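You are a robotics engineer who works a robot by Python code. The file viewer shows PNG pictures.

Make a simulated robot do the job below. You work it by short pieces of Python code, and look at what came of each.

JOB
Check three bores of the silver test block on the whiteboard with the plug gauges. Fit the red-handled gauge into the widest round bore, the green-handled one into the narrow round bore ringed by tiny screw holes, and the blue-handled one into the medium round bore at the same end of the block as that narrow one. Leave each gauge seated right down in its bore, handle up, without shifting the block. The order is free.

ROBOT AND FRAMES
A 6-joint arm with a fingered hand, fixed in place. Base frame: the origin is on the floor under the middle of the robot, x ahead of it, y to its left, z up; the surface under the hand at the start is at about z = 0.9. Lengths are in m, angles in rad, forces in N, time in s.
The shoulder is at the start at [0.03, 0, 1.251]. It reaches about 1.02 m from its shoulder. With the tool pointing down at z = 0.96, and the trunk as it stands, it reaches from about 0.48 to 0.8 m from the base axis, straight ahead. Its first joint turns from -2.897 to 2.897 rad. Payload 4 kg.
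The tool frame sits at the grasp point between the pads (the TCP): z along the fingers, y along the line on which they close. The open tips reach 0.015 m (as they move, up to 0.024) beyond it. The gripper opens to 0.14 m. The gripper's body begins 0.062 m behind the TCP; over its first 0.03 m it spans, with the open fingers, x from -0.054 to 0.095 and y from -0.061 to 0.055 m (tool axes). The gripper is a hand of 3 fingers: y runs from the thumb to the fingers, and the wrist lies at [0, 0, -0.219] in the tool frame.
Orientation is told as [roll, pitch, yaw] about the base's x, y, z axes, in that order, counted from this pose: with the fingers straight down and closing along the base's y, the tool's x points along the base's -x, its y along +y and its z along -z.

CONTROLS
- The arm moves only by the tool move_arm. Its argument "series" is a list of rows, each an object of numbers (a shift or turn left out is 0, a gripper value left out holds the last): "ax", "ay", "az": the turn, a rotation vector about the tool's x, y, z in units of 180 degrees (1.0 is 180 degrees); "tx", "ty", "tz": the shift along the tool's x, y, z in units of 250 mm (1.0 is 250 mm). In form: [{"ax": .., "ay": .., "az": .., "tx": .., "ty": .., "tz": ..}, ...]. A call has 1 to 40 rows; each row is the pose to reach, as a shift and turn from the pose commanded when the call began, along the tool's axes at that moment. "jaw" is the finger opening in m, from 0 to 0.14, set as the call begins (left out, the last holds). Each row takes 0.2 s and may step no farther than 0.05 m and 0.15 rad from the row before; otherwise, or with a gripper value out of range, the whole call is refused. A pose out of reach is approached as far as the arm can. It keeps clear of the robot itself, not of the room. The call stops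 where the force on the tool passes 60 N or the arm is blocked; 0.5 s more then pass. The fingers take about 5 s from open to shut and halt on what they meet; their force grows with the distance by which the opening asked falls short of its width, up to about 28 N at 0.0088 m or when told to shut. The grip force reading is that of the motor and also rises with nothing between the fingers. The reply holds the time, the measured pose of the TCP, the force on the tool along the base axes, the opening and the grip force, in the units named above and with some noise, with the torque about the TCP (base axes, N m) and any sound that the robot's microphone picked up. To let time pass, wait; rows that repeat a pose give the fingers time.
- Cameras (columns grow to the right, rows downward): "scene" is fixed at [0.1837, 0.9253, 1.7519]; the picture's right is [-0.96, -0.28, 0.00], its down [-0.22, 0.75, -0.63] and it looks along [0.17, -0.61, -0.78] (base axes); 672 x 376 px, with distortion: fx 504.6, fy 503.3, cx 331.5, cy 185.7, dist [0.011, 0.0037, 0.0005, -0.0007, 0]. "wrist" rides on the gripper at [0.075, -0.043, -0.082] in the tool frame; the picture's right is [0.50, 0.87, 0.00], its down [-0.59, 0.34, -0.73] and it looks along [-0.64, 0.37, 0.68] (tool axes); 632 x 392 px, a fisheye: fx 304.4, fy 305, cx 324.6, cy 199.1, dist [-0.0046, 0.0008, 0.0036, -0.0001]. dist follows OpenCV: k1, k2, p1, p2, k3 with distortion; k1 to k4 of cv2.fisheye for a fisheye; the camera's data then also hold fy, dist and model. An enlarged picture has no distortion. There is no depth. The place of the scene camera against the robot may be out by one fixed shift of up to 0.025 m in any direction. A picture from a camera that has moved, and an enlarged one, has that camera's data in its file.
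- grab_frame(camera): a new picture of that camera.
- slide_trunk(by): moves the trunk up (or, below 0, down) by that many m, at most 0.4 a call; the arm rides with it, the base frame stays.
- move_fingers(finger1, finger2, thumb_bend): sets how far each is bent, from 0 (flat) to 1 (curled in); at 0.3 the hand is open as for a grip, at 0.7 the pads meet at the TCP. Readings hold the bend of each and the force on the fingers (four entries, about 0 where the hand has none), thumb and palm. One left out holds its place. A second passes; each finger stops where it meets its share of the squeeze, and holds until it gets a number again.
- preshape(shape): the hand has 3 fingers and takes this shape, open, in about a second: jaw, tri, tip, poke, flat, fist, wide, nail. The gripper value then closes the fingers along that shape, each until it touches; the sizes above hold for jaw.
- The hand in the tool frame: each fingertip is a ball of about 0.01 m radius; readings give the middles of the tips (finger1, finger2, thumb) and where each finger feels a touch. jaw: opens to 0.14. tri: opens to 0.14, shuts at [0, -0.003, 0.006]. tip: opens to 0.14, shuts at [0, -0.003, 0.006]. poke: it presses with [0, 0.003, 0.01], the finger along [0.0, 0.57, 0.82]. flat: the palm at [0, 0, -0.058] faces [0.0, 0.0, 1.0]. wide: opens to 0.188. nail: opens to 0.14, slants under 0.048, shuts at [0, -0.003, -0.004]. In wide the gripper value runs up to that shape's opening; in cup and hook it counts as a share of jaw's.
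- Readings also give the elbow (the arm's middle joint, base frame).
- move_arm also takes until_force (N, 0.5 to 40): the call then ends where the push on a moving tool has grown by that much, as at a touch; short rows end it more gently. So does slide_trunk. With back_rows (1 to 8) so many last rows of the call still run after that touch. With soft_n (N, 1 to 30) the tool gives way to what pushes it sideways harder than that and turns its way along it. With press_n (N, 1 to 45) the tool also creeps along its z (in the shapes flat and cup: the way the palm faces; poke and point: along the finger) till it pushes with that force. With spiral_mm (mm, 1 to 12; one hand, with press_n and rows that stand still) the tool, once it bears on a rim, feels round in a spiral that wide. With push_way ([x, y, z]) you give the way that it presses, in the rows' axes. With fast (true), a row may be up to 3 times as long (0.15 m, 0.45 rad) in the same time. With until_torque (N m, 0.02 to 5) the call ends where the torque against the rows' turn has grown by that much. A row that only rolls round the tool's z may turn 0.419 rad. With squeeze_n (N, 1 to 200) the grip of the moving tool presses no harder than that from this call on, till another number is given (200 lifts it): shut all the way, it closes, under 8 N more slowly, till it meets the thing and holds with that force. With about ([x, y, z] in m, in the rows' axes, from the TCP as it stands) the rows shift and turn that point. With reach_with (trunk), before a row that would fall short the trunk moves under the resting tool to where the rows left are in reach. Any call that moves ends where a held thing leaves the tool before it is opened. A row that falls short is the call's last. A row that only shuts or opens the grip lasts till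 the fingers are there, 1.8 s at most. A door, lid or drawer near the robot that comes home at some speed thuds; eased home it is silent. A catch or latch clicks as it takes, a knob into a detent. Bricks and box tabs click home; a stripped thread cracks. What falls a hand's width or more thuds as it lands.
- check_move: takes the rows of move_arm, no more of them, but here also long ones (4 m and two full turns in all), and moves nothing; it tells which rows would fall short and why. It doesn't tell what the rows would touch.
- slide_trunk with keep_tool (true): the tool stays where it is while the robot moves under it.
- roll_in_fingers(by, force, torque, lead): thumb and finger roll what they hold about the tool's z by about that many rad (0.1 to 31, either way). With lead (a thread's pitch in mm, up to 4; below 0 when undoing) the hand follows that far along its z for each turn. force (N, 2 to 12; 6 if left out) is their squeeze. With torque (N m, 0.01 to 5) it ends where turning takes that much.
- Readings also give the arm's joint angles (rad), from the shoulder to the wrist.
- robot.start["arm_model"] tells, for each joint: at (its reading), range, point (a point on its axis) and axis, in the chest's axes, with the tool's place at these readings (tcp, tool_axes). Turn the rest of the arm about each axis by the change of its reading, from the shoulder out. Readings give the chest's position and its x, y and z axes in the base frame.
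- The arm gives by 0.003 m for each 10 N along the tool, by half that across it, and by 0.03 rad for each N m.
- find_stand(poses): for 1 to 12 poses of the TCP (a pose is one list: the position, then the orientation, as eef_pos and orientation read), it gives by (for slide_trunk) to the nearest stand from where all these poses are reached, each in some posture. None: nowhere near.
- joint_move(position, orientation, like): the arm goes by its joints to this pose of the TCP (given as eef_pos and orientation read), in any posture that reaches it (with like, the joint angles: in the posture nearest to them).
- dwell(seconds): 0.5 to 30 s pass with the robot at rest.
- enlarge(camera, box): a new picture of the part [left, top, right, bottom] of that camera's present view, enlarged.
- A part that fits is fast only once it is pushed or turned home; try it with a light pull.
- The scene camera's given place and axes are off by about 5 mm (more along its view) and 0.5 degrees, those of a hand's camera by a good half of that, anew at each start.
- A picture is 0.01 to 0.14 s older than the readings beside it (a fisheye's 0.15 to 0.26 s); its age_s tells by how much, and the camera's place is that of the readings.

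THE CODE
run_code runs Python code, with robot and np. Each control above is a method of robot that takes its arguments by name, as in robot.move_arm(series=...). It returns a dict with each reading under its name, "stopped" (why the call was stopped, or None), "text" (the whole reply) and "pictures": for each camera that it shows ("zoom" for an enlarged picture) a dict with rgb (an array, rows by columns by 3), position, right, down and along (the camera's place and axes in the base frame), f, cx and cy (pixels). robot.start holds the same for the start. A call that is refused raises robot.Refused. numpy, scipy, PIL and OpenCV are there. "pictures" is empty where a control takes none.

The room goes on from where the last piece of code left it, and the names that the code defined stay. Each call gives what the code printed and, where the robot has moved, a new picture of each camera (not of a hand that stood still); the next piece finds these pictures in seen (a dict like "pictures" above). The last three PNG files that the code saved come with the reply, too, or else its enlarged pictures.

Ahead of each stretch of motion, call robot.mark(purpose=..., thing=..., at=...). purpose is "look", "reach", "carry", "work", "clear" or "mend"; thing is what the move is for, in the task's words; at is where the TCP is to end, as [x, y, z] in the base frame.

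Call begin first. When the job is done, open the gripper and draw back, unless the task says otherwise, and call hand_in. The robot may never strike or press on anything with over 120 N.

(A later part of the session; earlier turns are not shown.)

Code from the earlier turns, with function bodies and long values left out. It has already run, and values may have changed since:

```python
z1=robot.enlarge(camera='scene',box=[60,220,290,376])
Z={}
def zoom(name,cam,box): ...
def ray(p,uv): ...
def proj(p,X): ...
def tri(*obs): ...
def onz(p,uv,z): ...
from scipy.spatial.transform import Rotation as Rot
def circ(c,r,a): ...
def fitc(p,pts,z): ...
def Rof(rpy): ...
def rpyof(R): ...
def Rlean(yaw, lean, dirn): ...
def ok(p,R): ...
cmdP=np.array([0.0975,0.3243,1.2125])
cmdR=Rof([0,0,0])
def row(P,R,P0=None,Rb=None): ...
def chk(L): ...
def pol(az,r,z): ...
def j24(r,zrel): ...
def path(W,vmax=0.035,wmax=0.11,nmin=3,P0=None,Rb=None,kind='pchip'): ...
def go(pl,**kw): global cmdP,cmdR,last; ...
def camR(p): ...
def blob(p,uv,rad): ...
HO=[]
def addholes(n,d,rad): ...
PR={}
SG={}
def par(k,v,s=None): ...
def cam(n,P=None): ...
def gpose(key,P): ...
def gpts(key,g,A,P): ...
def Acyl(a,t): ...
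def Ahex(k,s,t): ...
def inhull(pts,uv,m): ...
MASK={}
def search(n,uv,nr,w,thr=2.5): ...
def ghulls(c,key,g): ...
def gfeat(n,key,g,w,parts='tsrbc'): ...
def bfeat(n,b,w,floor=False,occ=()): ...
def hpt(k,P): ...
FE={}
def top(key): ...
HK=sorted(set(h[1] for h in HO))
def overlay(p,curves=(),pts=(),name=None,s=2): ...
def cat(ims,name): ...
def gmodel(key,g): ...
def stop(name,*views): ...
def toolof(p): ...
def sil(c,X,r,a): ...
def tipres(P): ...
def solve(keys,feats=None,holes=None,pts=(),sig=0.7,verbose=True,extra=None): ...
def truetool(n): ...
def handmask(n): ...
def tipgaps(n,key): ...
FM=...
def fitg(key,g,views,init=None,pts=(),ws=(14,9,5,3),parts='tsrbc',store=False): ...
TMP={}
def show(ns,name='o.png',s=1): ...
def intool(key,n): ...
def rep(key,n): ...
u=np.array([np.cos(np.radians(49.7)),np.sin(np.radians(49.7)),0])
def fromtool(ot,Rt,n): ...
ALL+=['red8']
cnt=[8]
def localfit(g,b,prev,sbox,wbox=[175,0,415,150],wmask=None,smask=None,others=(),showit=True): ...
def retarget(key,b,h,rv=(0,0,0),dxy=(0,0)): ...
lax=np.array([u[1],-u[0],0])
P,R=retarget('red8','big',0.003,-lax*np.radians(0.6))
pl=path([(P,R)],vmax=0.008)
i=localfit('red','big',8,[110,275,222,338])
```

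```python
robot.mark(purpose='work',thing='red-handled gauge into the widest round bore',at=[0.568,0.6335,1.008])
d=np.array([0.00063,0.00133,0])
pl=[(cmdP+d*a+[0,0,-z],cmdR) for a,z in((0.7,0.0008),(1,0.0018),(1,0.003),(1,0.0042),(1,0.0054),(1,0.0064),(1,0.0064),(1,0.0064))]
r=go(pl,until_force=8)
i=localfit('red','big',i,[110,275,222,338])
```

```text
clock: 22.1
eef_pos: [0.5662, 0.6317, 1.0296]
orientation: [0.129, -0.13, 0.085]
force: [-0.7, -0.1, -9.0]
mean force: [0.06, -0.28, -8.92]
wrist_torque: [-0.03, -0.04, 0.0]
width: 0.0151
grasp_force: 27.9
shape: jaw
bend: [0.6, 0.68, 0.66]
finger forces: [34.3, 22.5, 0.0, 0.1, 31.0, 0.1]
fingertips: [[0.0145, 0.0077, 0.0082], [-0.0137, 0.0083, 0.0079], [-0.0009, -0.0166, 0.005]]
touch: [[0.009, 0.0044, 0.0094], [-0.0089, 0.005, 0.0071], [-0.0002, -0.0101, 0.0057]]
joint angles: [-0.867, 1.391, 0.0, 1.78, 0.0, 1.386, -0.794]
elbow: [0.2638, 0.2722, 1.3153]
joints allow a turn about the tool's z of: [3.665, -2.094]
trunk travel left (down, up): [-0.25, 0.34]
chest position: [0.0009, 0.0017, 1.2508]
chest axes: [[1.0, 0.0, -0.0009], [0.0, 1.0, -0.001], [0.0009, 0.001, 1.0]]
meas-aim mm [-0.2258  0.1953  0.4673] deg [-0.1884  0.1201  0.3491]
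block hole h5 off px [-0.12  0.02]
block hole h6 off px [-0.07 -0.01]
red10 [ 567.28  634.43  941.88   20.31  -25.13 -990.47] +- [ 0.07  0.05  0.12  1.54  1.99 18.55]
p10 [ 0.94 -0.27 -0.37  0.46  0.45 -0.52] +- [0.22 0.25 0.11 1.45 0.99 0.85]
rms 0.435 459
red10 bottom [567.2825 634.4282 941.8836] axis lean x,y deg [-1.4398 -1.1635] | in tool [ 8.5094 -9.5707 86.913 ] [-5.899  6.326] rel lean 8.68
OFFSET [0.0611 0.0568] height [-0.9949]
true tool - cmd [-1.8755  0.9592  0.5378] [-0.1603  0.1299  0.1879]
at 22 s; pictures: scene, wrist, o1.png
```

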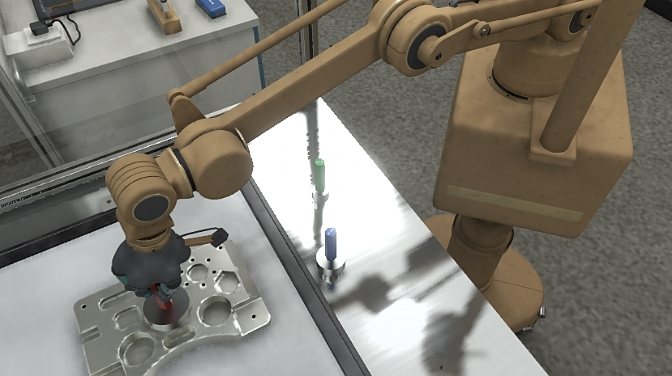

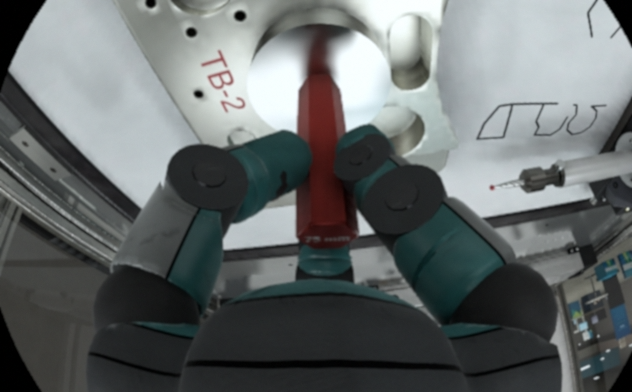

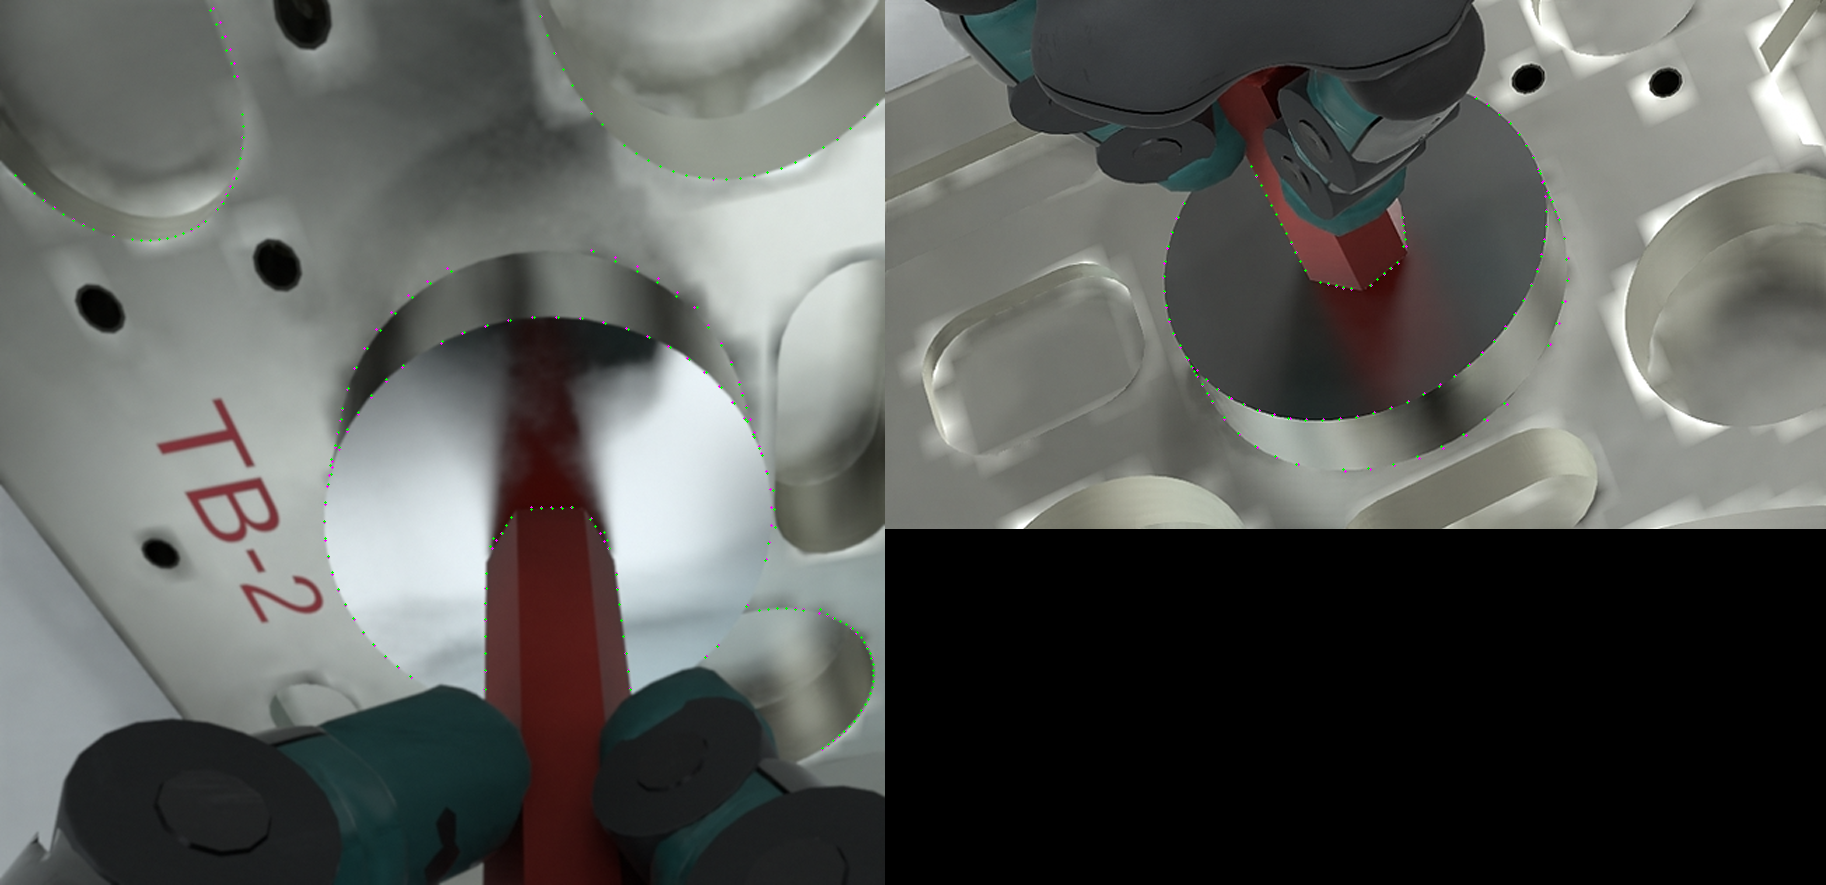

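```python
d=np.array([0.0019,0.0017,0])
pl=[(cmdP+d*a+[0,0,-z],Rot.from_rotvec(-lax*np.radians(0.4*a)).as_matrix()@cmdR) for a,z in((0.1,0.001),(0.35,0.002),(0.6,0.003),(0.8,0.004),(0.95,0.0052),(1,0.0066),(1,0.008),(1,0.008),(1,0.008))]
print(chk(pl+[(pl[-1][0]-[0,0,0.018],pl[-1][1])]))
r=go(pl,until_force=8)
_gf=gfeat
def gfeat(n,key,g,w,parts='tsrbc'):
    f=_gf(n,key,g,w,parts)
    o,_=gpose(key,PR)
    if o[0]>0.45 and o[1]>0.5:
        keep=f[1](PR)[:,2]>PR['zb'][0]+0.0007
        return (n,lambda P:f[1](P)[keep],f[2][keep],f[3][keep])
    return f
i=localfit('red','big',i,[110,275,222,338])
```

```text
every row is in reach
clock: 23.6
eef_pos: [0.5658, 0.6329, 1.0288]
orientation: [0.129, -0.128, 0.085]
force: [0.0, 1.1, -8.3]
wrist_torque: [-0.03, 0.06, 0.03]
width: 0.0157
grasp_force: 28.1
shape: jaw
bend: [0.6, 0.68, 0.66]
finger forces: [34.5, 22.7, 0.0, 0.0, 30.8, 0.0]
fingertips: [[0.0145, 0.0077, 0.0082], [-0.0137, 0.0083, 0.0079], [-0.0009, -0.0166, 0.005]]
touch: [[0.0099, 0.0052, 0.0094], [-0.0087, 0.0051, 0.007], [0.0003, -0.0099, 0.0058]]
joint angles: [-0.867, 1.398, 0.0, 1.775, 0.002, 1.386, -0.796]
elbow: [0.264, 0.2756, 1.3134]
joints allow a turn about the tool's z of: [3.665, -2.094]
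trunk travel left (down, up): [-0.25, 0.34]
chest position: [0.0009, 0.0018, 1.2508]
chest axes: [[1.0, 0.0001, -0.0008], [-0.0001, 1.0, -0.001], [0.0008, 0.001, 1.0]]
stopped in row 5: the force on the tool changed by as much as was asked; the commanded pose now lies on the row's line, as far along as the tool got
meas-aim mm [-2.5258 -0.3047  7.6673] deg [ 0.108  -0.0235  0.3491]
block hole h5 off px [-0.12  0.01]
block hole h6 off px [-0.07 -0.01]
red11 [ 567.23  634.39  940.82   14.39  -15.86 -986.53] +- [ 0.07  0.06  0.12  1.6   2.09 20.39]
p11 [ 1.83 -0.65  0.54  0.13  0.42 -0.31] +- [0.22 0.25 0.11 1.46 0.99 0.85]
rms 0.368 396
red11 bottom [567.2329 634.3882 940.8244] axis lean x,y deg [-0.9087 -0.8244] | in tool [ 9.0939 -9.9177 86.8107] [-6.3873  6.6379] rel lean 9.25
OFFSET [0.0115 0.0168] height [-2.0541]
true tool - cmd [-0.6382 -0.1039 -0.1671] [ 0.0578 -0.0362 -0.1367]
at 24 s; pictures: scene, wrist, o1.png
```

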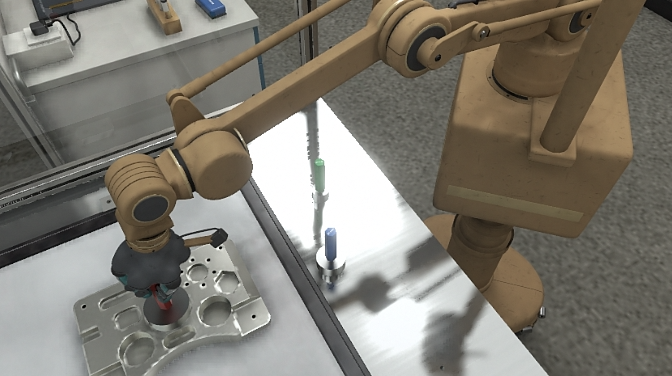

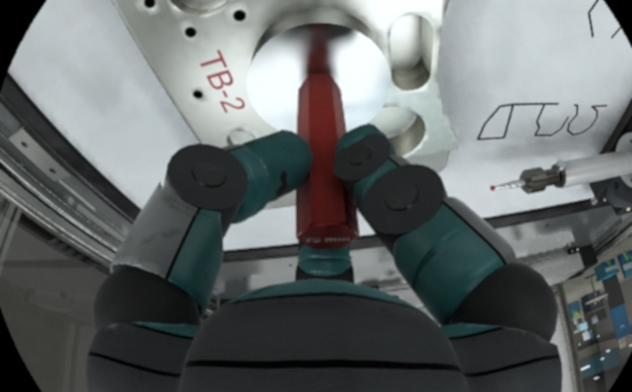

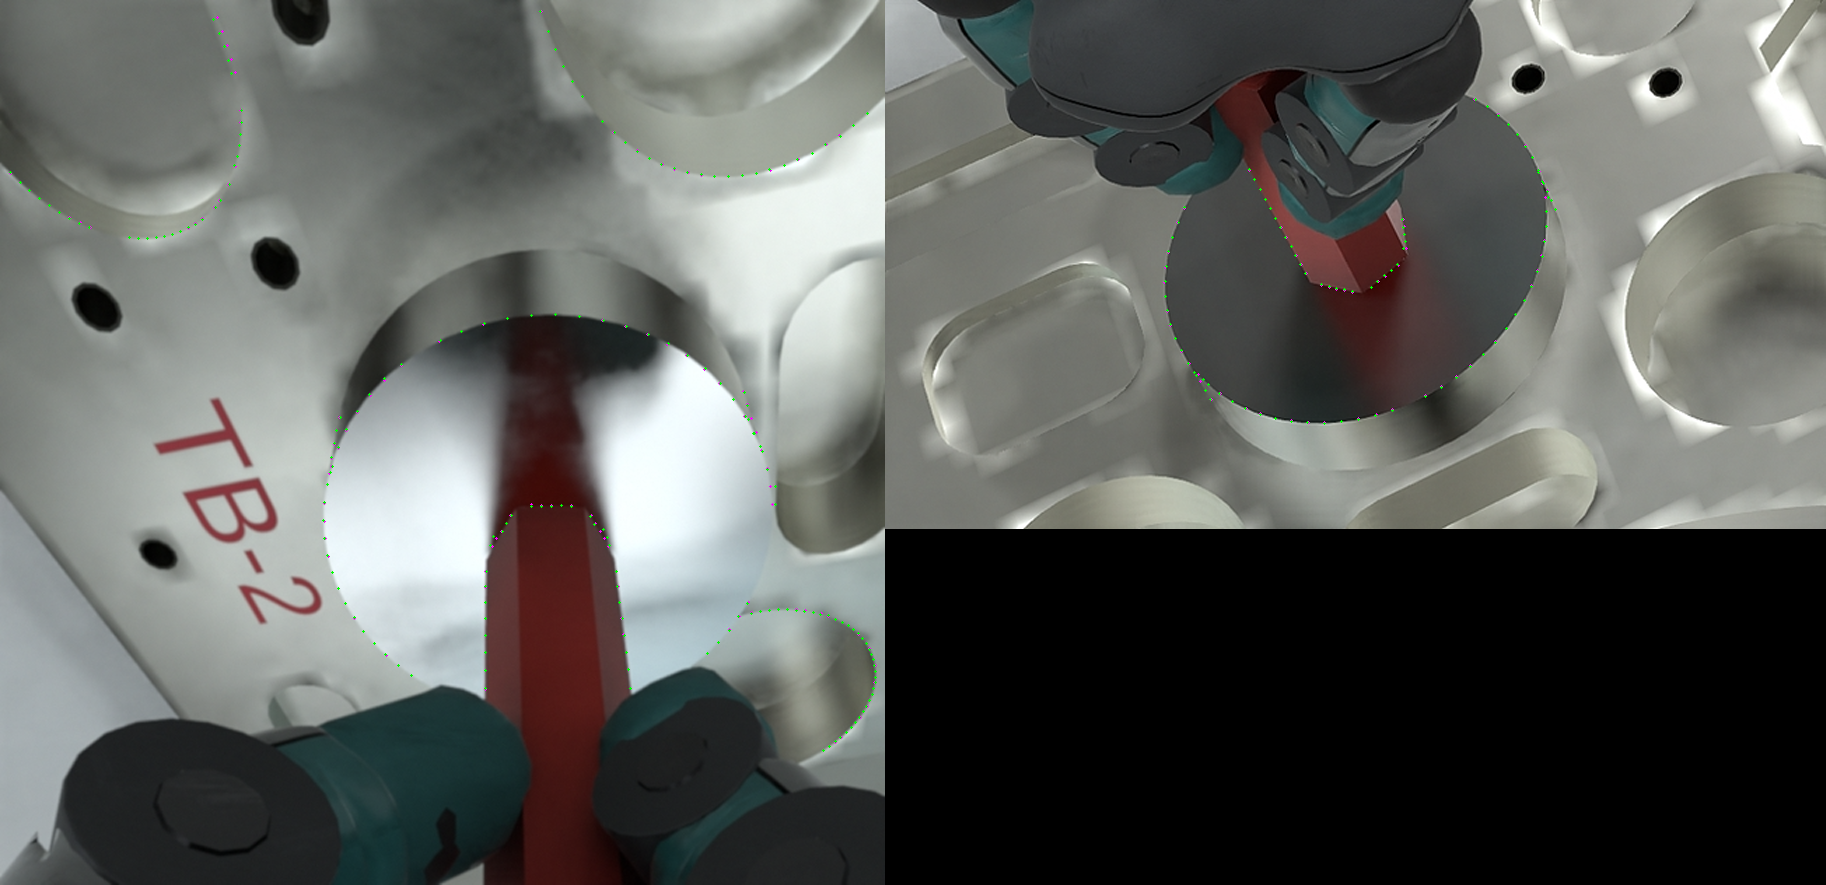

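```python
def upright(key,gain=1.2,L=0.082):
    o,R=gpose(key,PR); return np.array([-R[0,2],-R[1,2],0])*L*gain
d=upright(f'red{i}');print(d*1000)
pl=[(cmdP+d*a+[0,0,-z],cmdR) for a,z in((0.5,0.0),(1,0.0003),(1,0.001),(1,0.002),(1,0.002),(1,0.002))]
r=go(pl)
i=localfit('red','big',i,[110,275,222,338],showit=False)
```

```text
[1.5606 1.4158 0.    ]
clock: 25.3
eef_pos: [0.5676, 0.6341, 1.0249]
orientation: [0.13, -0.127, 0.083]
force: [-1.4, -0.6, -8.7]
mean force: [-1.69, -1.31, -8.69]
wrist_torque: [-0.06, 0.12, 0.02]
width: 0.0158
grasp_force: 28.0
shape: jaw
bend: [0.6, 0.68, 0.66]
finger forces: [34.6, 22.2, 0.0, 0.1, 31.7, 0.0]
fingertips: [[0.0145, 0.0077, 0.0082], [-0.0137, 0.0083, 0.0079], [-0.0009, -0.0166, 0.005]]
touch: [[0.0095, 0.0049, 0.009], [-0.0083, 0.0045, 0.0067], [-0.0002, -0.0096, 0.0062]]
joint angles: [-0.866, 1.422, 0.0, 1.754, 0.002, 1.389, -0.796]
elbow: [0.2636, 0.2742, 1.307]
joints allow a turn about the tool's z of: [3.665, -2.094]
trunk travel left (down, up): [-0.25, 0.34]
chest position: [0.0007, 0.0016, 1.2508]
chest axes: [[1.0, 0.0, -0.0007], [0.0, 1.0, -0.0009], [0.0007, 0.0009, 1.0]]
meas-aim mm [ 0.2394 -0.2158 -1.9   ] deg [ 0.0518  0.0619 -0.1073]
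block hole h5 off px [-0.12  0.01]
block hole h6 off px [-0.06 -0.02]
red12 [ 567.21  634.37  938.99   -4.48    1.07 -993.76] +- [ 0.08  0.06  0.11  1.61  2.12 21.08]
p12 [ 1.76 -0.66 -0.    0.05  0.84 -0.  ] +- [0.22 0.26 0.11 1.49 1.01 0.87]
rms 0.388 393
red12 bottom [567.2116 634.3666 938.9905] axis lean x,y deg [0.0613 0.2569] | in tool [ 10.4252 -11.1331  86.5191] [-7.3201  7.5059] rel lean 10.54
OFFSET [-0.0099 -0.0048] height [-3.8879]
true tool - cmd [-0.8251 -0.0122  0.0411] [-0.0598  0.0711 -0.1557]
at 25 s; pictures: scene, wrist, 228_zoom.png, 229_zoom.png, 230_zoom.png
```

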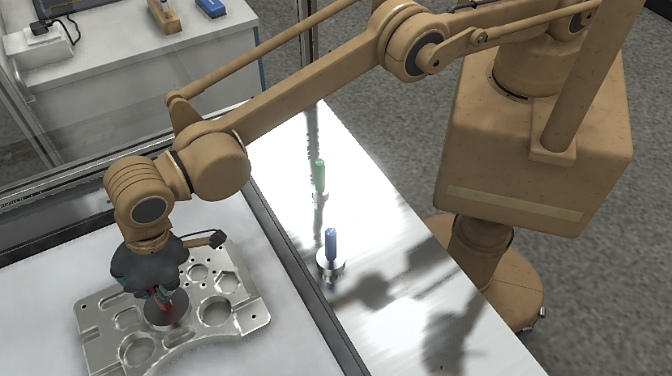

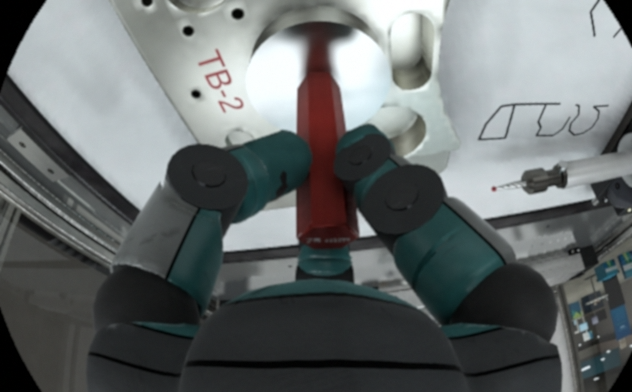

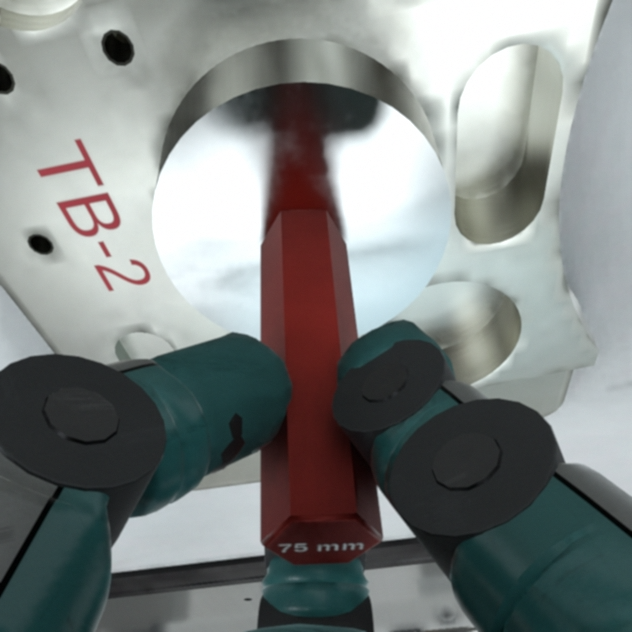

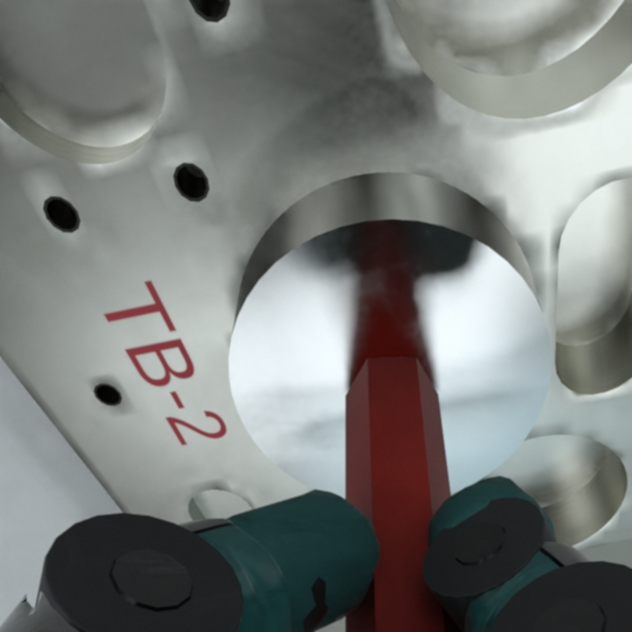

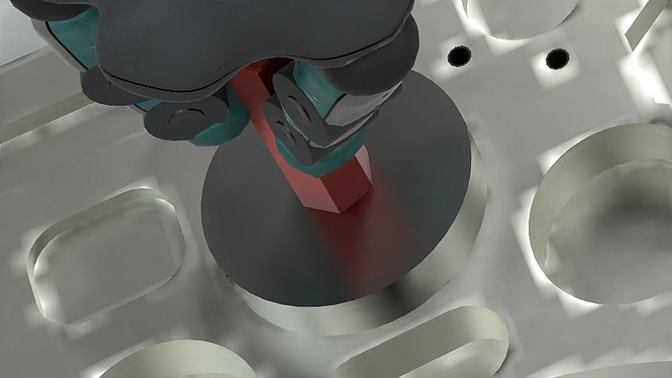

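```python
r=robot.slide_trunk(by=-0.025,until_force=16); last=r; print(r['text'])
cmdP=np.array(r['eef_pos']);cmdR=Rof(r['orientation'])
i=localfit('red','big',i,[110,275,222,338])
```

```text
clock: 27.6
eef_pos: [0.5685, 0.6345, 1.0092]
orientation: [0.13, -0.127, 0.083]
force: [-1.9, -2.1, -5.4]
wrist_torque: [-0.06, 0.1, 0.01]
width: 0.0157
grasp_force: 28.5
shape: jaw
bend: [0.6, 0.68, 0.66]
finger forces: [34.5, 21.8, 0.1, 0.0, 32.1, 0.0]
fingertips: [[0.0145, 0.0077, 0.0082], [-0.0137, 0.0083, 0.0079], [-0.0009, -0.0166, 0.005]]
touch: [[0.0089, 0.0049, 0.0093], [-0.0084, 0.005, 0.006], [-0.0005, -0.0099, 0.0067]]
joint angles: [-0.866, 1.419, 0.0, 1.745, 0.002, 1.389, -0.796]
elbow: [0.2649, 0.2725, 1.2817]
trunk travel left (down, up): [-0.229, 0.361]
chest position: [0.0007, -0.0006, 1.229]
chest axes: [[1.0, 0.0, -0.0004], [0.0, 1.0, -0.0005], [0.0004, 0.0005, 1.0]]
stopped: the force on the tool changed by as much as was asked; the commanded pose is now the measured one
block hole h5 off px [-0.12  0.01]
block hole h6 off px [-0.06 -0.02]
red13 [ 567.22  634.31  921.29   -3.12    1.51 -981.41] +- [ 0.1   0.07  0.12  1.83  2.28 21.14]
p13 [ 0.7  -0.75  0.17  1.26 -0.48 -0.98] +- [0.22 0.26 0.11 1.61 1.22 0.95]
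rms 0.368 350
red13 bottom [567.2166 634.3115 921.2919] axis lean x,y deg [0.0864 0.179 ] | in tool [ 10.6269 -11.2271  86.5476] [-7.3787  7.4427] rel lean 10.54
OFFSET [-0.0048 -0.06  ] height [-21.5866]
true tool - cmd [-1.8324 -0.177   0.0075] [-0.0915 -0.0295 -0.0537]
at 28 s; pictures: scene, wrist, o1.png
```

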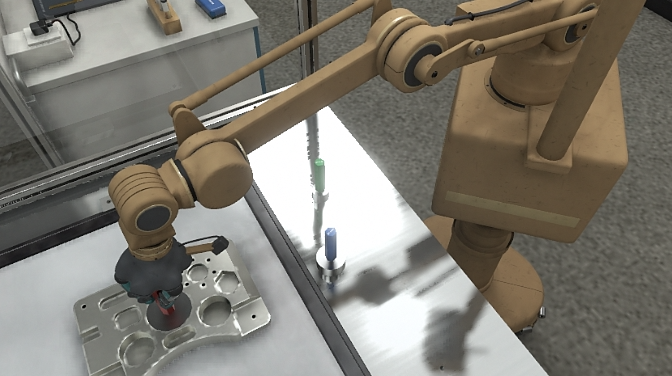

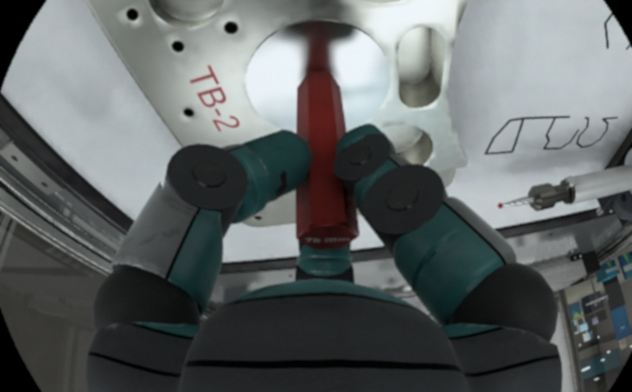

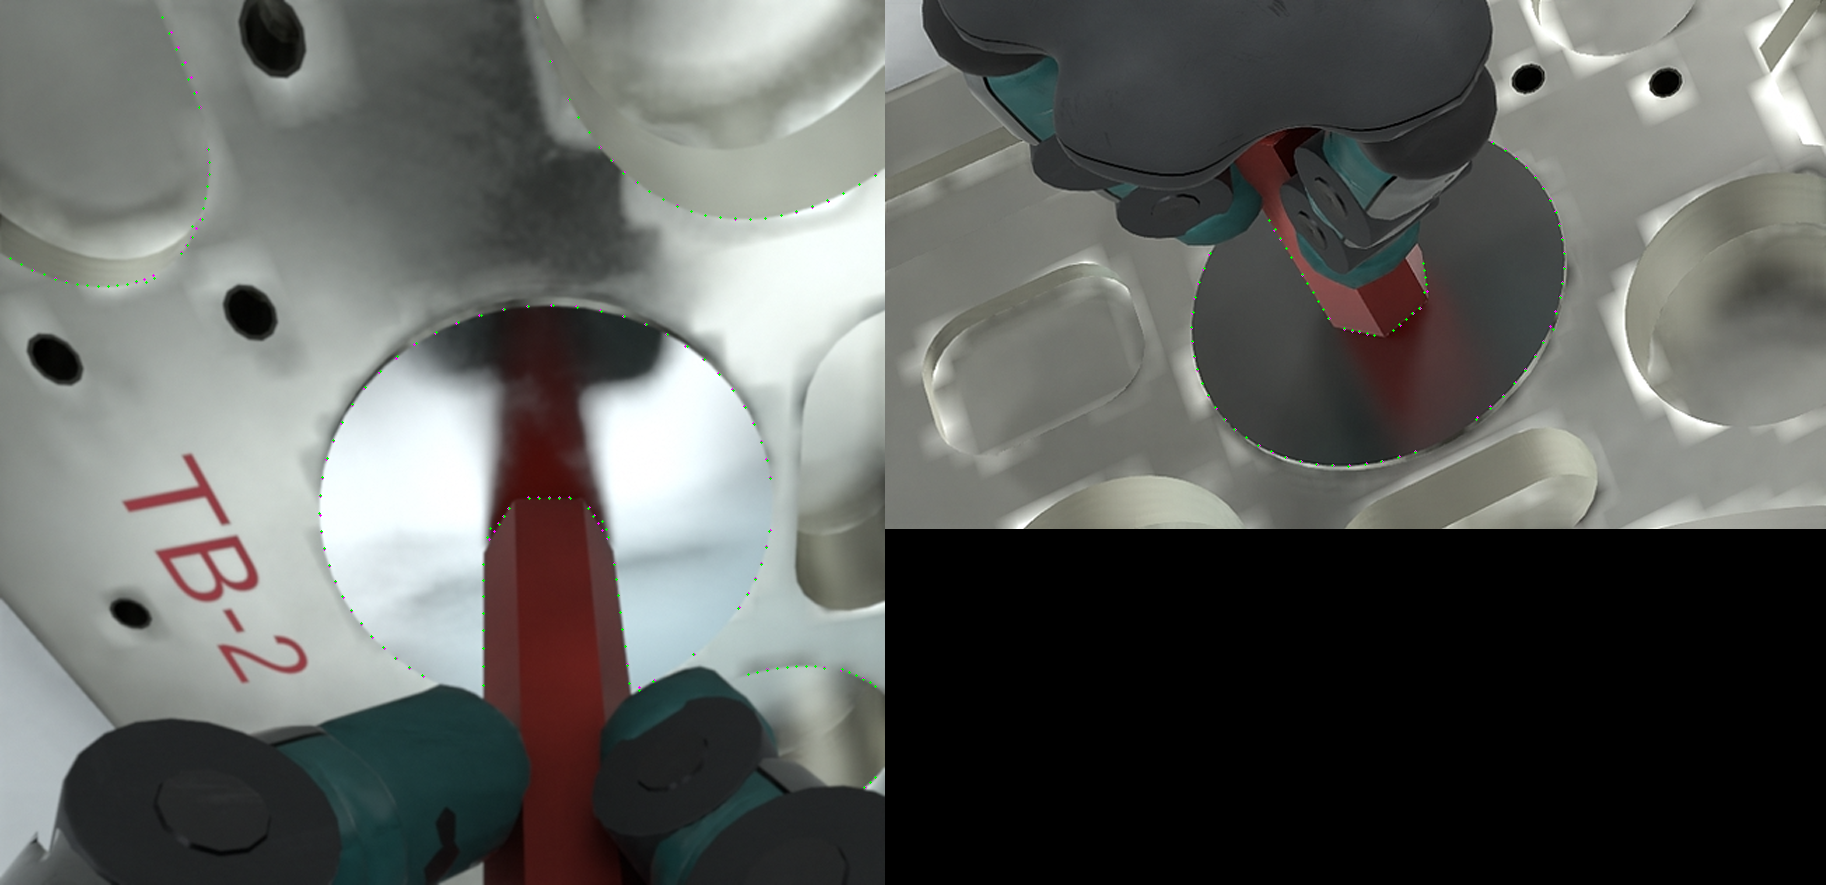

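```python
ims=[]
for n,key,g,box in(('w2b','blue1','blue',(200,80,440,240)),('w1g','green0','green',(280,20,440,127)),('w1b','blue0','blue',(160,0,400,160))):
    c=cam(n);o,R=gpose(key,PR);a=np.arange(120)*np.pi/60;r_=PR['r_'+g][0]
    s=640/(box[2]-box[0])
    im=overlay(c,[circ(o,r_,a)],[proj(c,circ(o-[0,0,2*0.0013],r_,a)),proj(c,circ(o-[0,0,2*0.0013+PR['hp'][0]],r_,a))],s=s)
    ims.append(im[int(box[1]*s):int(box[3]*s),int(box[0]*s):int(box[2]*s)])
cat(ims,'o1.png')
zoom('s13g','scene',[270,150,370,206]); zoom('s13b','scene',[276,221,388,284])
par('green1',PR['green0']);par('blue2',PR['blue1'])
fitg('green1','green',['s13g'],ws=(6,3));fitg('blue2','blue',['s13b'],ws=(6,3));print(PR['green0'],PR['blue1'])
```

```text
s13g 6.72 times; it has an f, cx and cy of its own (378, 672, 3) {'f': 3389.7, 'cx': 413.1, 'cy': 240.6}
s13b 5.98 times; it has an f, cx and cy of its own (378, 672, 3) {'f': 3018.2, 'cx': 332.8, 'cy': -211.6}
green1 [400.79 294.63 513.25] +- [ 0.05  0.08 26.93]
rms 0.387 143
blue2 [333.69 446.15 132.82] +- [ 0.04  0.07 27.35]
rms 0.286 159
[0.4008 0.2946 0.5115] [0.3337 0.4462 0.1222]
at 28 s; pictures: o1.png
```

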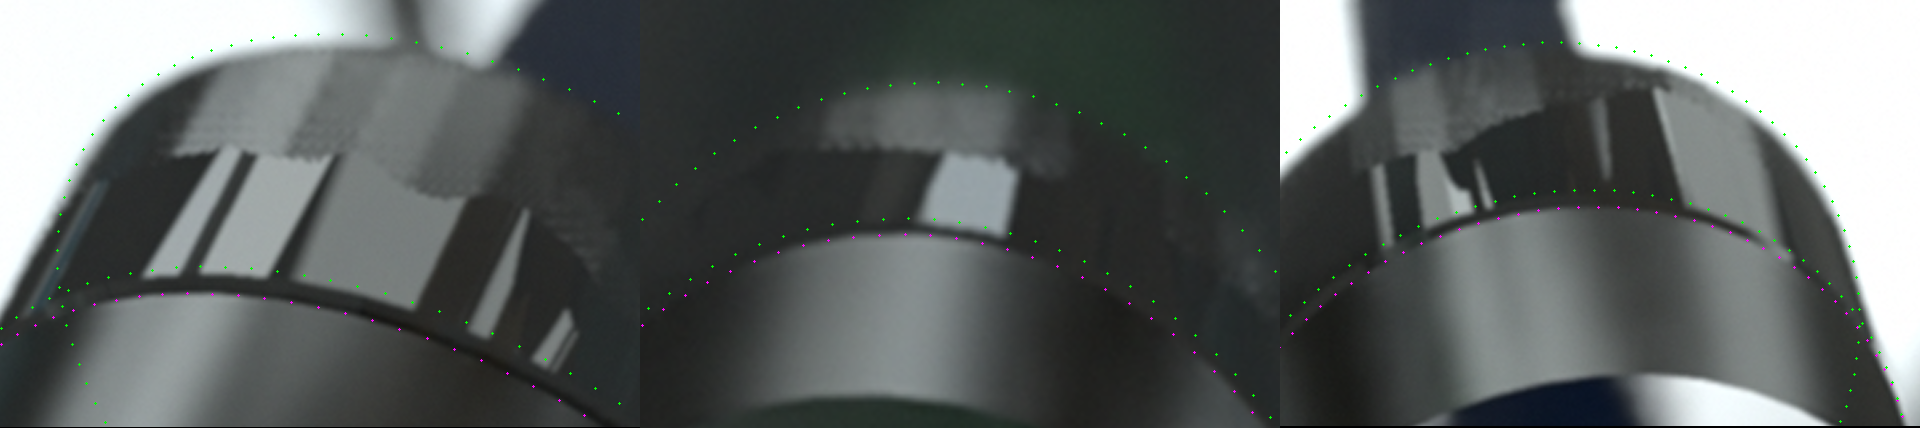

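```python
pl=[(cmdP-u*0.0004*a+[0,0,-0.004*a],cmdR) for a in(0.4,0.8,1,1,1)]
r=go(pl)
i=localfit('red','big',i,[110,275,222,338],showit=False)
show([f's{i}r'],'o1.png',1)
```

```text
clock: 29.1
eef_pos: [0.5684, 0.6344, 1.0089]
orientation: [0.131, -0.128, 0.085]
force: [-0.1, 2.3, 3.7]
mean force: [0.48, 1.85, 4.24]
wrist_torque: [-0.04, 0.1, 0.0]
width: 0.0157
grasp_force: 28.4
shape: jaw
bend: [0.6, 0.68, 0.66]
finger forces: [35.2, 23.1, 0.1, 0.0, 31.5, 0.0]
fingertips: [[0.0145, 0.0077, 0.0082], [-0.0137, 0.0083, 0.0079], [-0.0009, -0.0166, 0.005]]
touch: [[0.009, 0.0045, 0.0087], [-0.0081, 0.0043, 0.0056], [-0.0001, -0.01, 0.0061]]
joint angles: [-0.866, 1.417, 0.0, 1.751, 0.003, 1.388, -0.798]
elbow: [0.2632, 0.2737, 1.2847]
joints allow a turn about the tool's z of: [3.665, -2.094]
trunk travel left (down, up): [-0.229, 0.361]
chest position: [0.0003, -0.0007, 1.229]
chest axes: [[1.0, 0.0001, -0.0001], [-0.0001, 1.0, -0.0003], [0.0001, 0.0003, 1.0]]
meas-aim mm [0.1587 0.2051 3.7   ] deg [ 0.0614 -0.0523  0.1219]
block hole h5 off px [-0.12  0.01]
block hole h6 off px [-0.06 -0.02]
red14 [ 567.25  634.32  921.13   -1.51    1.08 -984.85] +- [ 0.1   0.07  0.12  1.79  2.26 22.39]
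p14 [ 1.93 -1.08 -1.32  1.15 -0.3   0.36] +- [0.23 0.26 0.11 1.61 1.25 0.95]
rms 0.373 337
red14 bottom [567.247  634.3185 921.1329] axis lean x,y deg [0.0619 0.0864] | in tool [ 10.4478 -11.0471  86.2189] [-7.4366  7.5201] rel lean 10.64
OFFSET [ 0.0256 -0.053 ] height [-21.7455]
true tool - cmd [-1.781  -0.2816  3.4778] [ 0.0848 -0.1056 -0.0227]
at 29 s; pictures: scene, wrist, o1.png
```

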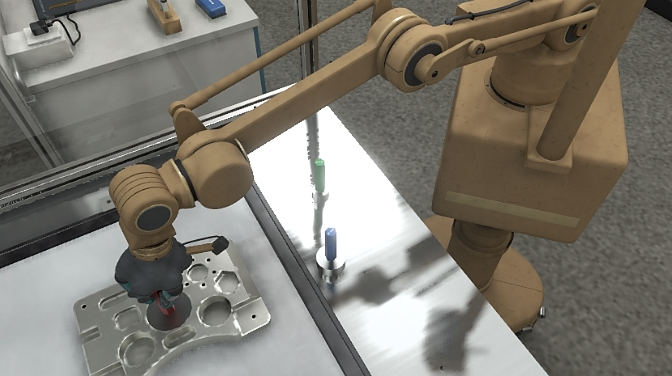

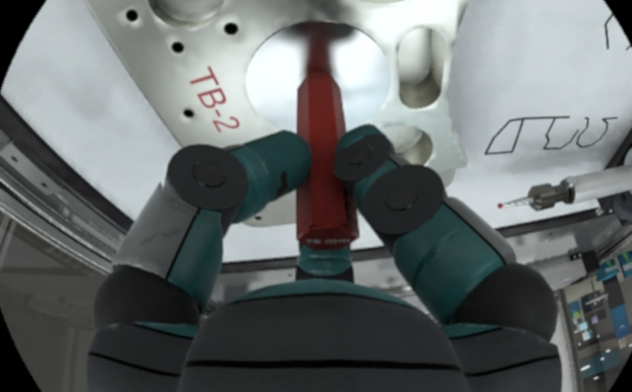

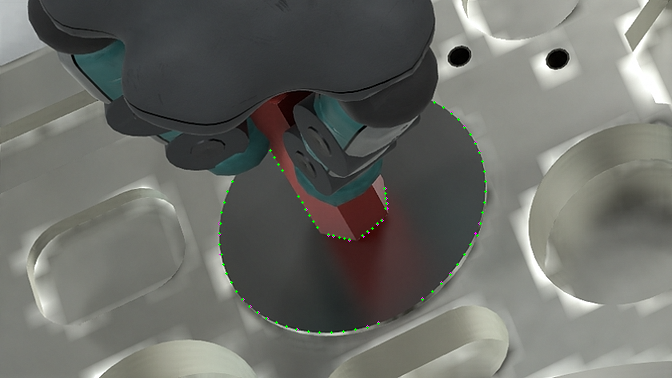

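```python
REDF=f'red{i}'
up=cmdP+np.array([-0.001,-0.001,0.062])
robot.mark(purpose='clear',thing='red-handled gauge',at=[float(x) for x in up])
r=go([(cmdP,cmdR)],jaw=0.05)
assert r['width']>0.04
Rgr=Rlean(29.3,0,0); hg=np.array([*PR['green1'][:2],1.045])
pl=path([(cmdP+[0,0,0.045],cmdR),(cmdP+[-0.012,-0.022,0.072],Rlean(7,10,49.7)),([0.46,0.42,1.072],Rlean(22,3,49.7)),(hg,Rgr)])
pl+=[pl[-1]]*2
t=chk(pl+[(hg-[0,0,0.056],Rgr)]);print(len(pl),t); assert t.startswith('every')
for P,R in pl[:6]: print(P)
robot.mark(purpose='reach',thing='green-handled gauge',at=[float(hg[0]),float(hg[1]),0.99])
r=go(pl)
```

```text
clock: 32.1
eef_pos: [0.569, 0.635, 1.0092]
orientation: [0.129, -0.128, 0.082]
force: [-0.9, 0.3, -0.8]
mean force: [-0.35, 0.01, -1.07]
wrist_torque: [0.02, 0.02, -0.02]
width: 0.0502
grasp_force: 0.1
shape: jaw
bend: [0.56, 0.56, 0.56]
finger forces: [0.0, 0.0, 0.0, 0.0, 0.1, 0.0]
fingertips: [[0.0313, 0.0181, 0.0063], [-0.032, 0.0178, 0.0056], [-0.0005, -0.0352, 0.0065]]
joint angles: [-0.866, 1.428, 0.0, 1.738, 0.002, 1.389, -0.796]
elbow: [0.2639, 0.2766, 1.282]
joints allow a turn about the tool's z of: [3.665, -2.094]
trunk travel left (down, up): [-0.228, 0.362]
chest position: [0.0005, -0.0007, 1.229]
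chest axes: [[1.0, 0.0, -0.0003], [0.0, 1.0, -0.0003], [0.0003, 0.0003, 1.0]]
meas-aim mm [0.7587 0.8051 4.    ] deg [-0.0519 -0.0618 -0.0646]
17 every row is in reach
[0.5682 0.6342 1.0165]
[0.5682 0.6342 1.0391]
[0.5629 0.6246 1.0696]
[0.5481 0.5966 1.0771]
[0.5325 0.5665 1.0768]
[0.5173 0.5363 1.0762]
clock: 35.7
eef_pos: [0.4002, 0.2943, 1.0434]
orientation: [-0.003, 0.001, 0.507]
force: [0.6, 0.5, -0.7]
mean force: [0.14, -0.07, -0.12]
wrist_torque: [-0.02, -0.01, 0.0]
width: 0.0502
grasp_force: 0.0
shape: jaw
bend: [0.56, 0.56, 0.56]
finger forces: [0.1, 0.0, 0.0, 0.1, 0.1, 0.0]
fingertips: [[0.0313, 0.0181, 0.0063], [-0.032, 0.0178, 0.0056], [-0.0005, -0.0352, 0.0065]]
joint angles: [-0.672, 0.532, 0.0, 2.552, -0.002, 1.571, -1.407]
elbow: [0.1745, 0.1168, 1.5425]
joints allow a turn about the tool's z of: [4.363, -1.571]
trunk travel left (down, up): [-0.228, 0.362]
chest position: [0.0005, -0.0009, 1.229]
chest axes: [[1.0, 0.0, -0.0002], [0.0, 1.0, -0.0002], [0.0002, 0.0002, 1.0]]
meas-aim mm [-0.5911 -0.3257 -1.6   ] deg [-0.178  -0.0338 -0.251 ]
at 36 s; pictures: scene, wrist
```

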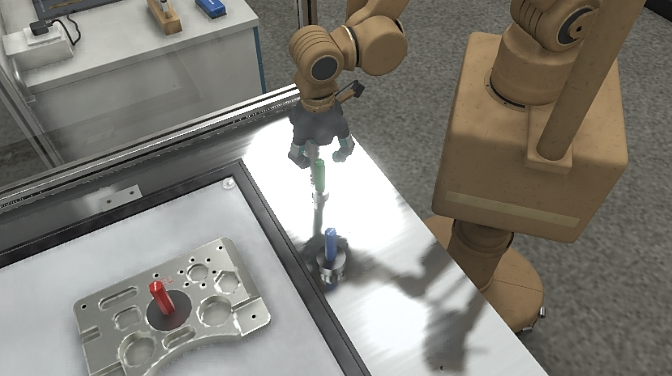

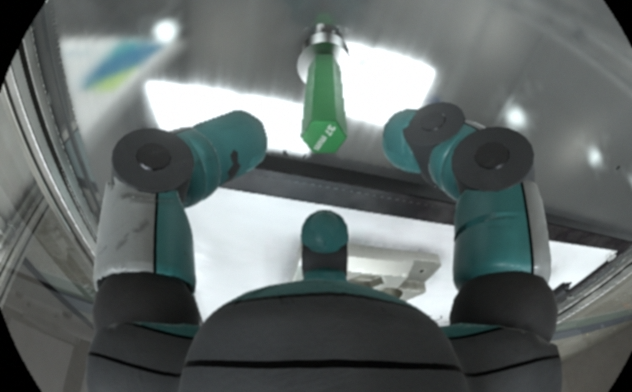

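```python
zoom('wg1','wrist',[255,0,395,165]); stop('pg1','wg1'); zoom('sg1','scene',[270,150,370,206]); zoom('sR','scene',[110,275,222,338])
SG['pg1']=(np.zeros(6),np.array([.0015]*3+[.003]*3))
par('green2',PR['green1']);fitg('green2','green',['sg1'],ws=(6,3))
for w in(14,8,5,3):
    TMP['wg1','green']=gfeat('wg1','green0','green',w); solve(['pg1'],feats=[TMP['wg1','green']],holes=[],verbose=w==3,sig=max(.7,w/4))
tipgaps('wg1','green0')
fitg('redS','red',['sR'],PR[REDF],ws=(4,3)); print((PR['redS']-PR[REDF])*1000)
show(['wg1','sg1','sR'],'o1.png',1)
```

```text
wg1 3.09 times; it has an f, cx and cy of its own (632, 632, 3) {'f': 941.2, 'cx': 314.4, 'cy': 737.4}
sg1 6.72 times; it has an f, cx and cy of its own (378, 672, 3) {'f': 3389.7, 'cx': 413.1, 'cy': 240.6}
sR 5.98 times; it has an f, cx and cy of its own (378, 672, 3) {'f': 3018.2, 'cx': 1322.5, 'cy': -533.6}
green2 [400.8  294.59 514.94] +- [ 0.05  0.08 25.65]
rms 0.347 143
pg1 [1.1  0.32 0.31 0.9  0.52 0.23] +- [0.28 0.22 0.36 1.6  2.22 2.04]
rms 0.308 156
tip: from flat 27.6, along flat 0.3, height 135.7
tip: from flat 26.2, along flat -0.2, height 136.5
tip: from flat 25.7, along flat -0.8, height 135.6
redS [ 567.22  634.44  921.15   -0.25    0.19 -997.19] +- [ 0.43  0.33  0.92  1.56  1.75 21.42]
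rms 0.285 133
[ -0.0255   0.1246   0.0182   1.2545  -0.8936 -12.3395]
at 36 s; pictures: o1.png
```

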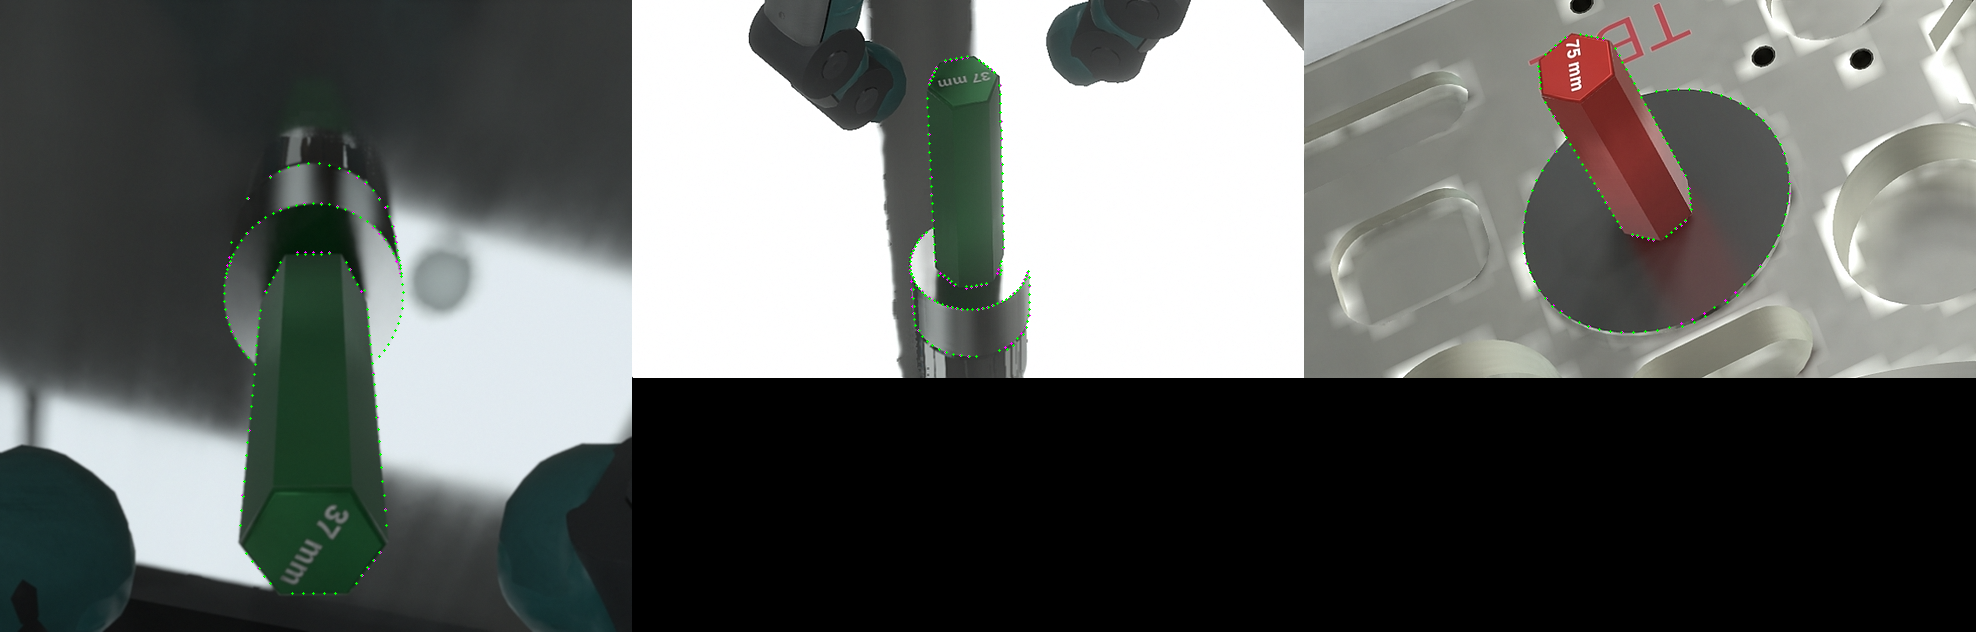

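```python
def centre_err(n,key):
    a,b=truetool(n); return np.array([*PR[key][:2],PR['zt'][0]+0.0835])-(a+b@np.array([0,0,0.006]))
d=centre_err('wg1','green0');print(d*1000)
pl=path([(cmdP+d,cmdR)],vmax=0.025); r=go(pl+[pl[-1]],jaw=0.042)
def look_handle(n,p,key,g):
    Z[n]=robot.enlarge(camera='wrist',box=[225,0,425,280])['pictures']['zoom']; stop(p,n); MASK[n]=MASK['w3r']; SG[p]=(np.zeros(6),np.array([.0015]*3+[.003]*3))
    for w in(12,8,5,3):
        TMP[n,g]=gfeat(n,key,g,w); solve([p],feats=[TMP[n,g]],holes=[],verbose=w==3,sig=max(.7,w/4))
    tipgaps(n,key); return centre_err(n,key)
d=look_handle('wg2','pg2','green0','green');print(d*1000)
if np.linalg.norm(d[:2])<0.0015:
    r=go([(cmdP,cmdR)]*2,jaw=0.0,squeeze_n=18)
show(['wg2'],'o1.png',1)
```

```text
[  0.9576   0.5312 -52.5802]
clock: 37.1
eef_pos: [0.4029, 0.2961, 0.9905]
orientation: [-0.003, -0.001, 0.507]
force: [0.0, 0.6, -0.8]
wrist_torque: [0.01, -0.03, 0.03]
width: 0.0436
grasp_force: 0.1
shape: jaw
bend: [0.59, 0.59, 0.57]
finger forces: [0.0, 0.0, 0.2, 0.1, 0.0, 0.1]
fingertips: [[0.0269, 0.0149, 0.0051], [-0.0259, 0.0146, 0.0057], [0.0002, -0.0304, 0.0054]]
joint angles: [-0.67, 0.677, 0.0, 2.691, -0.002, 1.569, -1.408]
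elbow: [0.209, 0.1411, 1.5137]
joints allow a turn about the tool's z of: [4.363, -1.571]
trunk travel left (down, up): [-0.228, 0.362]
chest position: [0.0005, -0.0008, 1.229]
chest axes: [[1.0, 0.0, -0.0002], [0.0, 1.0, -0.0002], [0.0002, 0.0002, 1.0]]
meas-aim mm [ 1.1512  0.9432 -1.9198] deg [-0.1222 -0.1338 -0.2511]
pg2 [ 0.22  3.35 -1.9  -0.44  0.79  0.79] +- [0.29 0.31 0.33 2.38 2.33 2.18]
rms 0.446 135
tip: from flat 20.0, along flat 0.0, height 88.3
tip: from flat 21.2, along flat -1.3, height 87.9
tip: from flat 21.2, along flat 1.0, height 88.2
[-1.2915 -0.3846 -4.0425]
clock: 39.4
eef_pos: [0.4031, 0.2961, 0.9903]
orientation: [-0.003, 0.001, 0.507]
force: [-0.3, -0.7, -0.2]
mean force: [-0.52, -0.36, 0.32]
wrist_torque: [0.01, 0.03, -0.01]
width: 0.0145
grasp_force: 14.2
shape: jaw
bend: [0.6, 0.62, 0.66]
finger forces: [18.6, 11.6, 0.0, 0.0, 14.4, 0.1]
fingertips: [[0.0141, 0.0085, 0.0085], [-0.0153, 0.0093, 0.0076], [-0.0004, -0.0168, 0.0056]]
touch: [[0.0075, 0.0048, 0.0078], [-0.0093, 0.0054, 0.0083], [-0.0007, -0.0087, 0.0053]]
joint angles: [-0.67, 0.677, 0.0, 2.691, -0.002, 1.571, -1.408]
elbow: [0.209, 0.1411, 1.5137]
joints allow a turn about the tool's z of: [4.363, -1.571]
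trunk travel left (down, up): [-0.228, 0.362]
chest position: [0.0005, -0.0008, 1.2289]
chest axes: [[1.0, 0.0, -0.0003], [0.0, 1.0, -0.0002], [0.0003, 0.0002, 1.0]]
meas-aim mm [ 1.3512  0.9432 -2.1198] deg [-0.178  -0.0338 -0.251 ]
at 39 s; pictures: scene, wrist, o1.png
```

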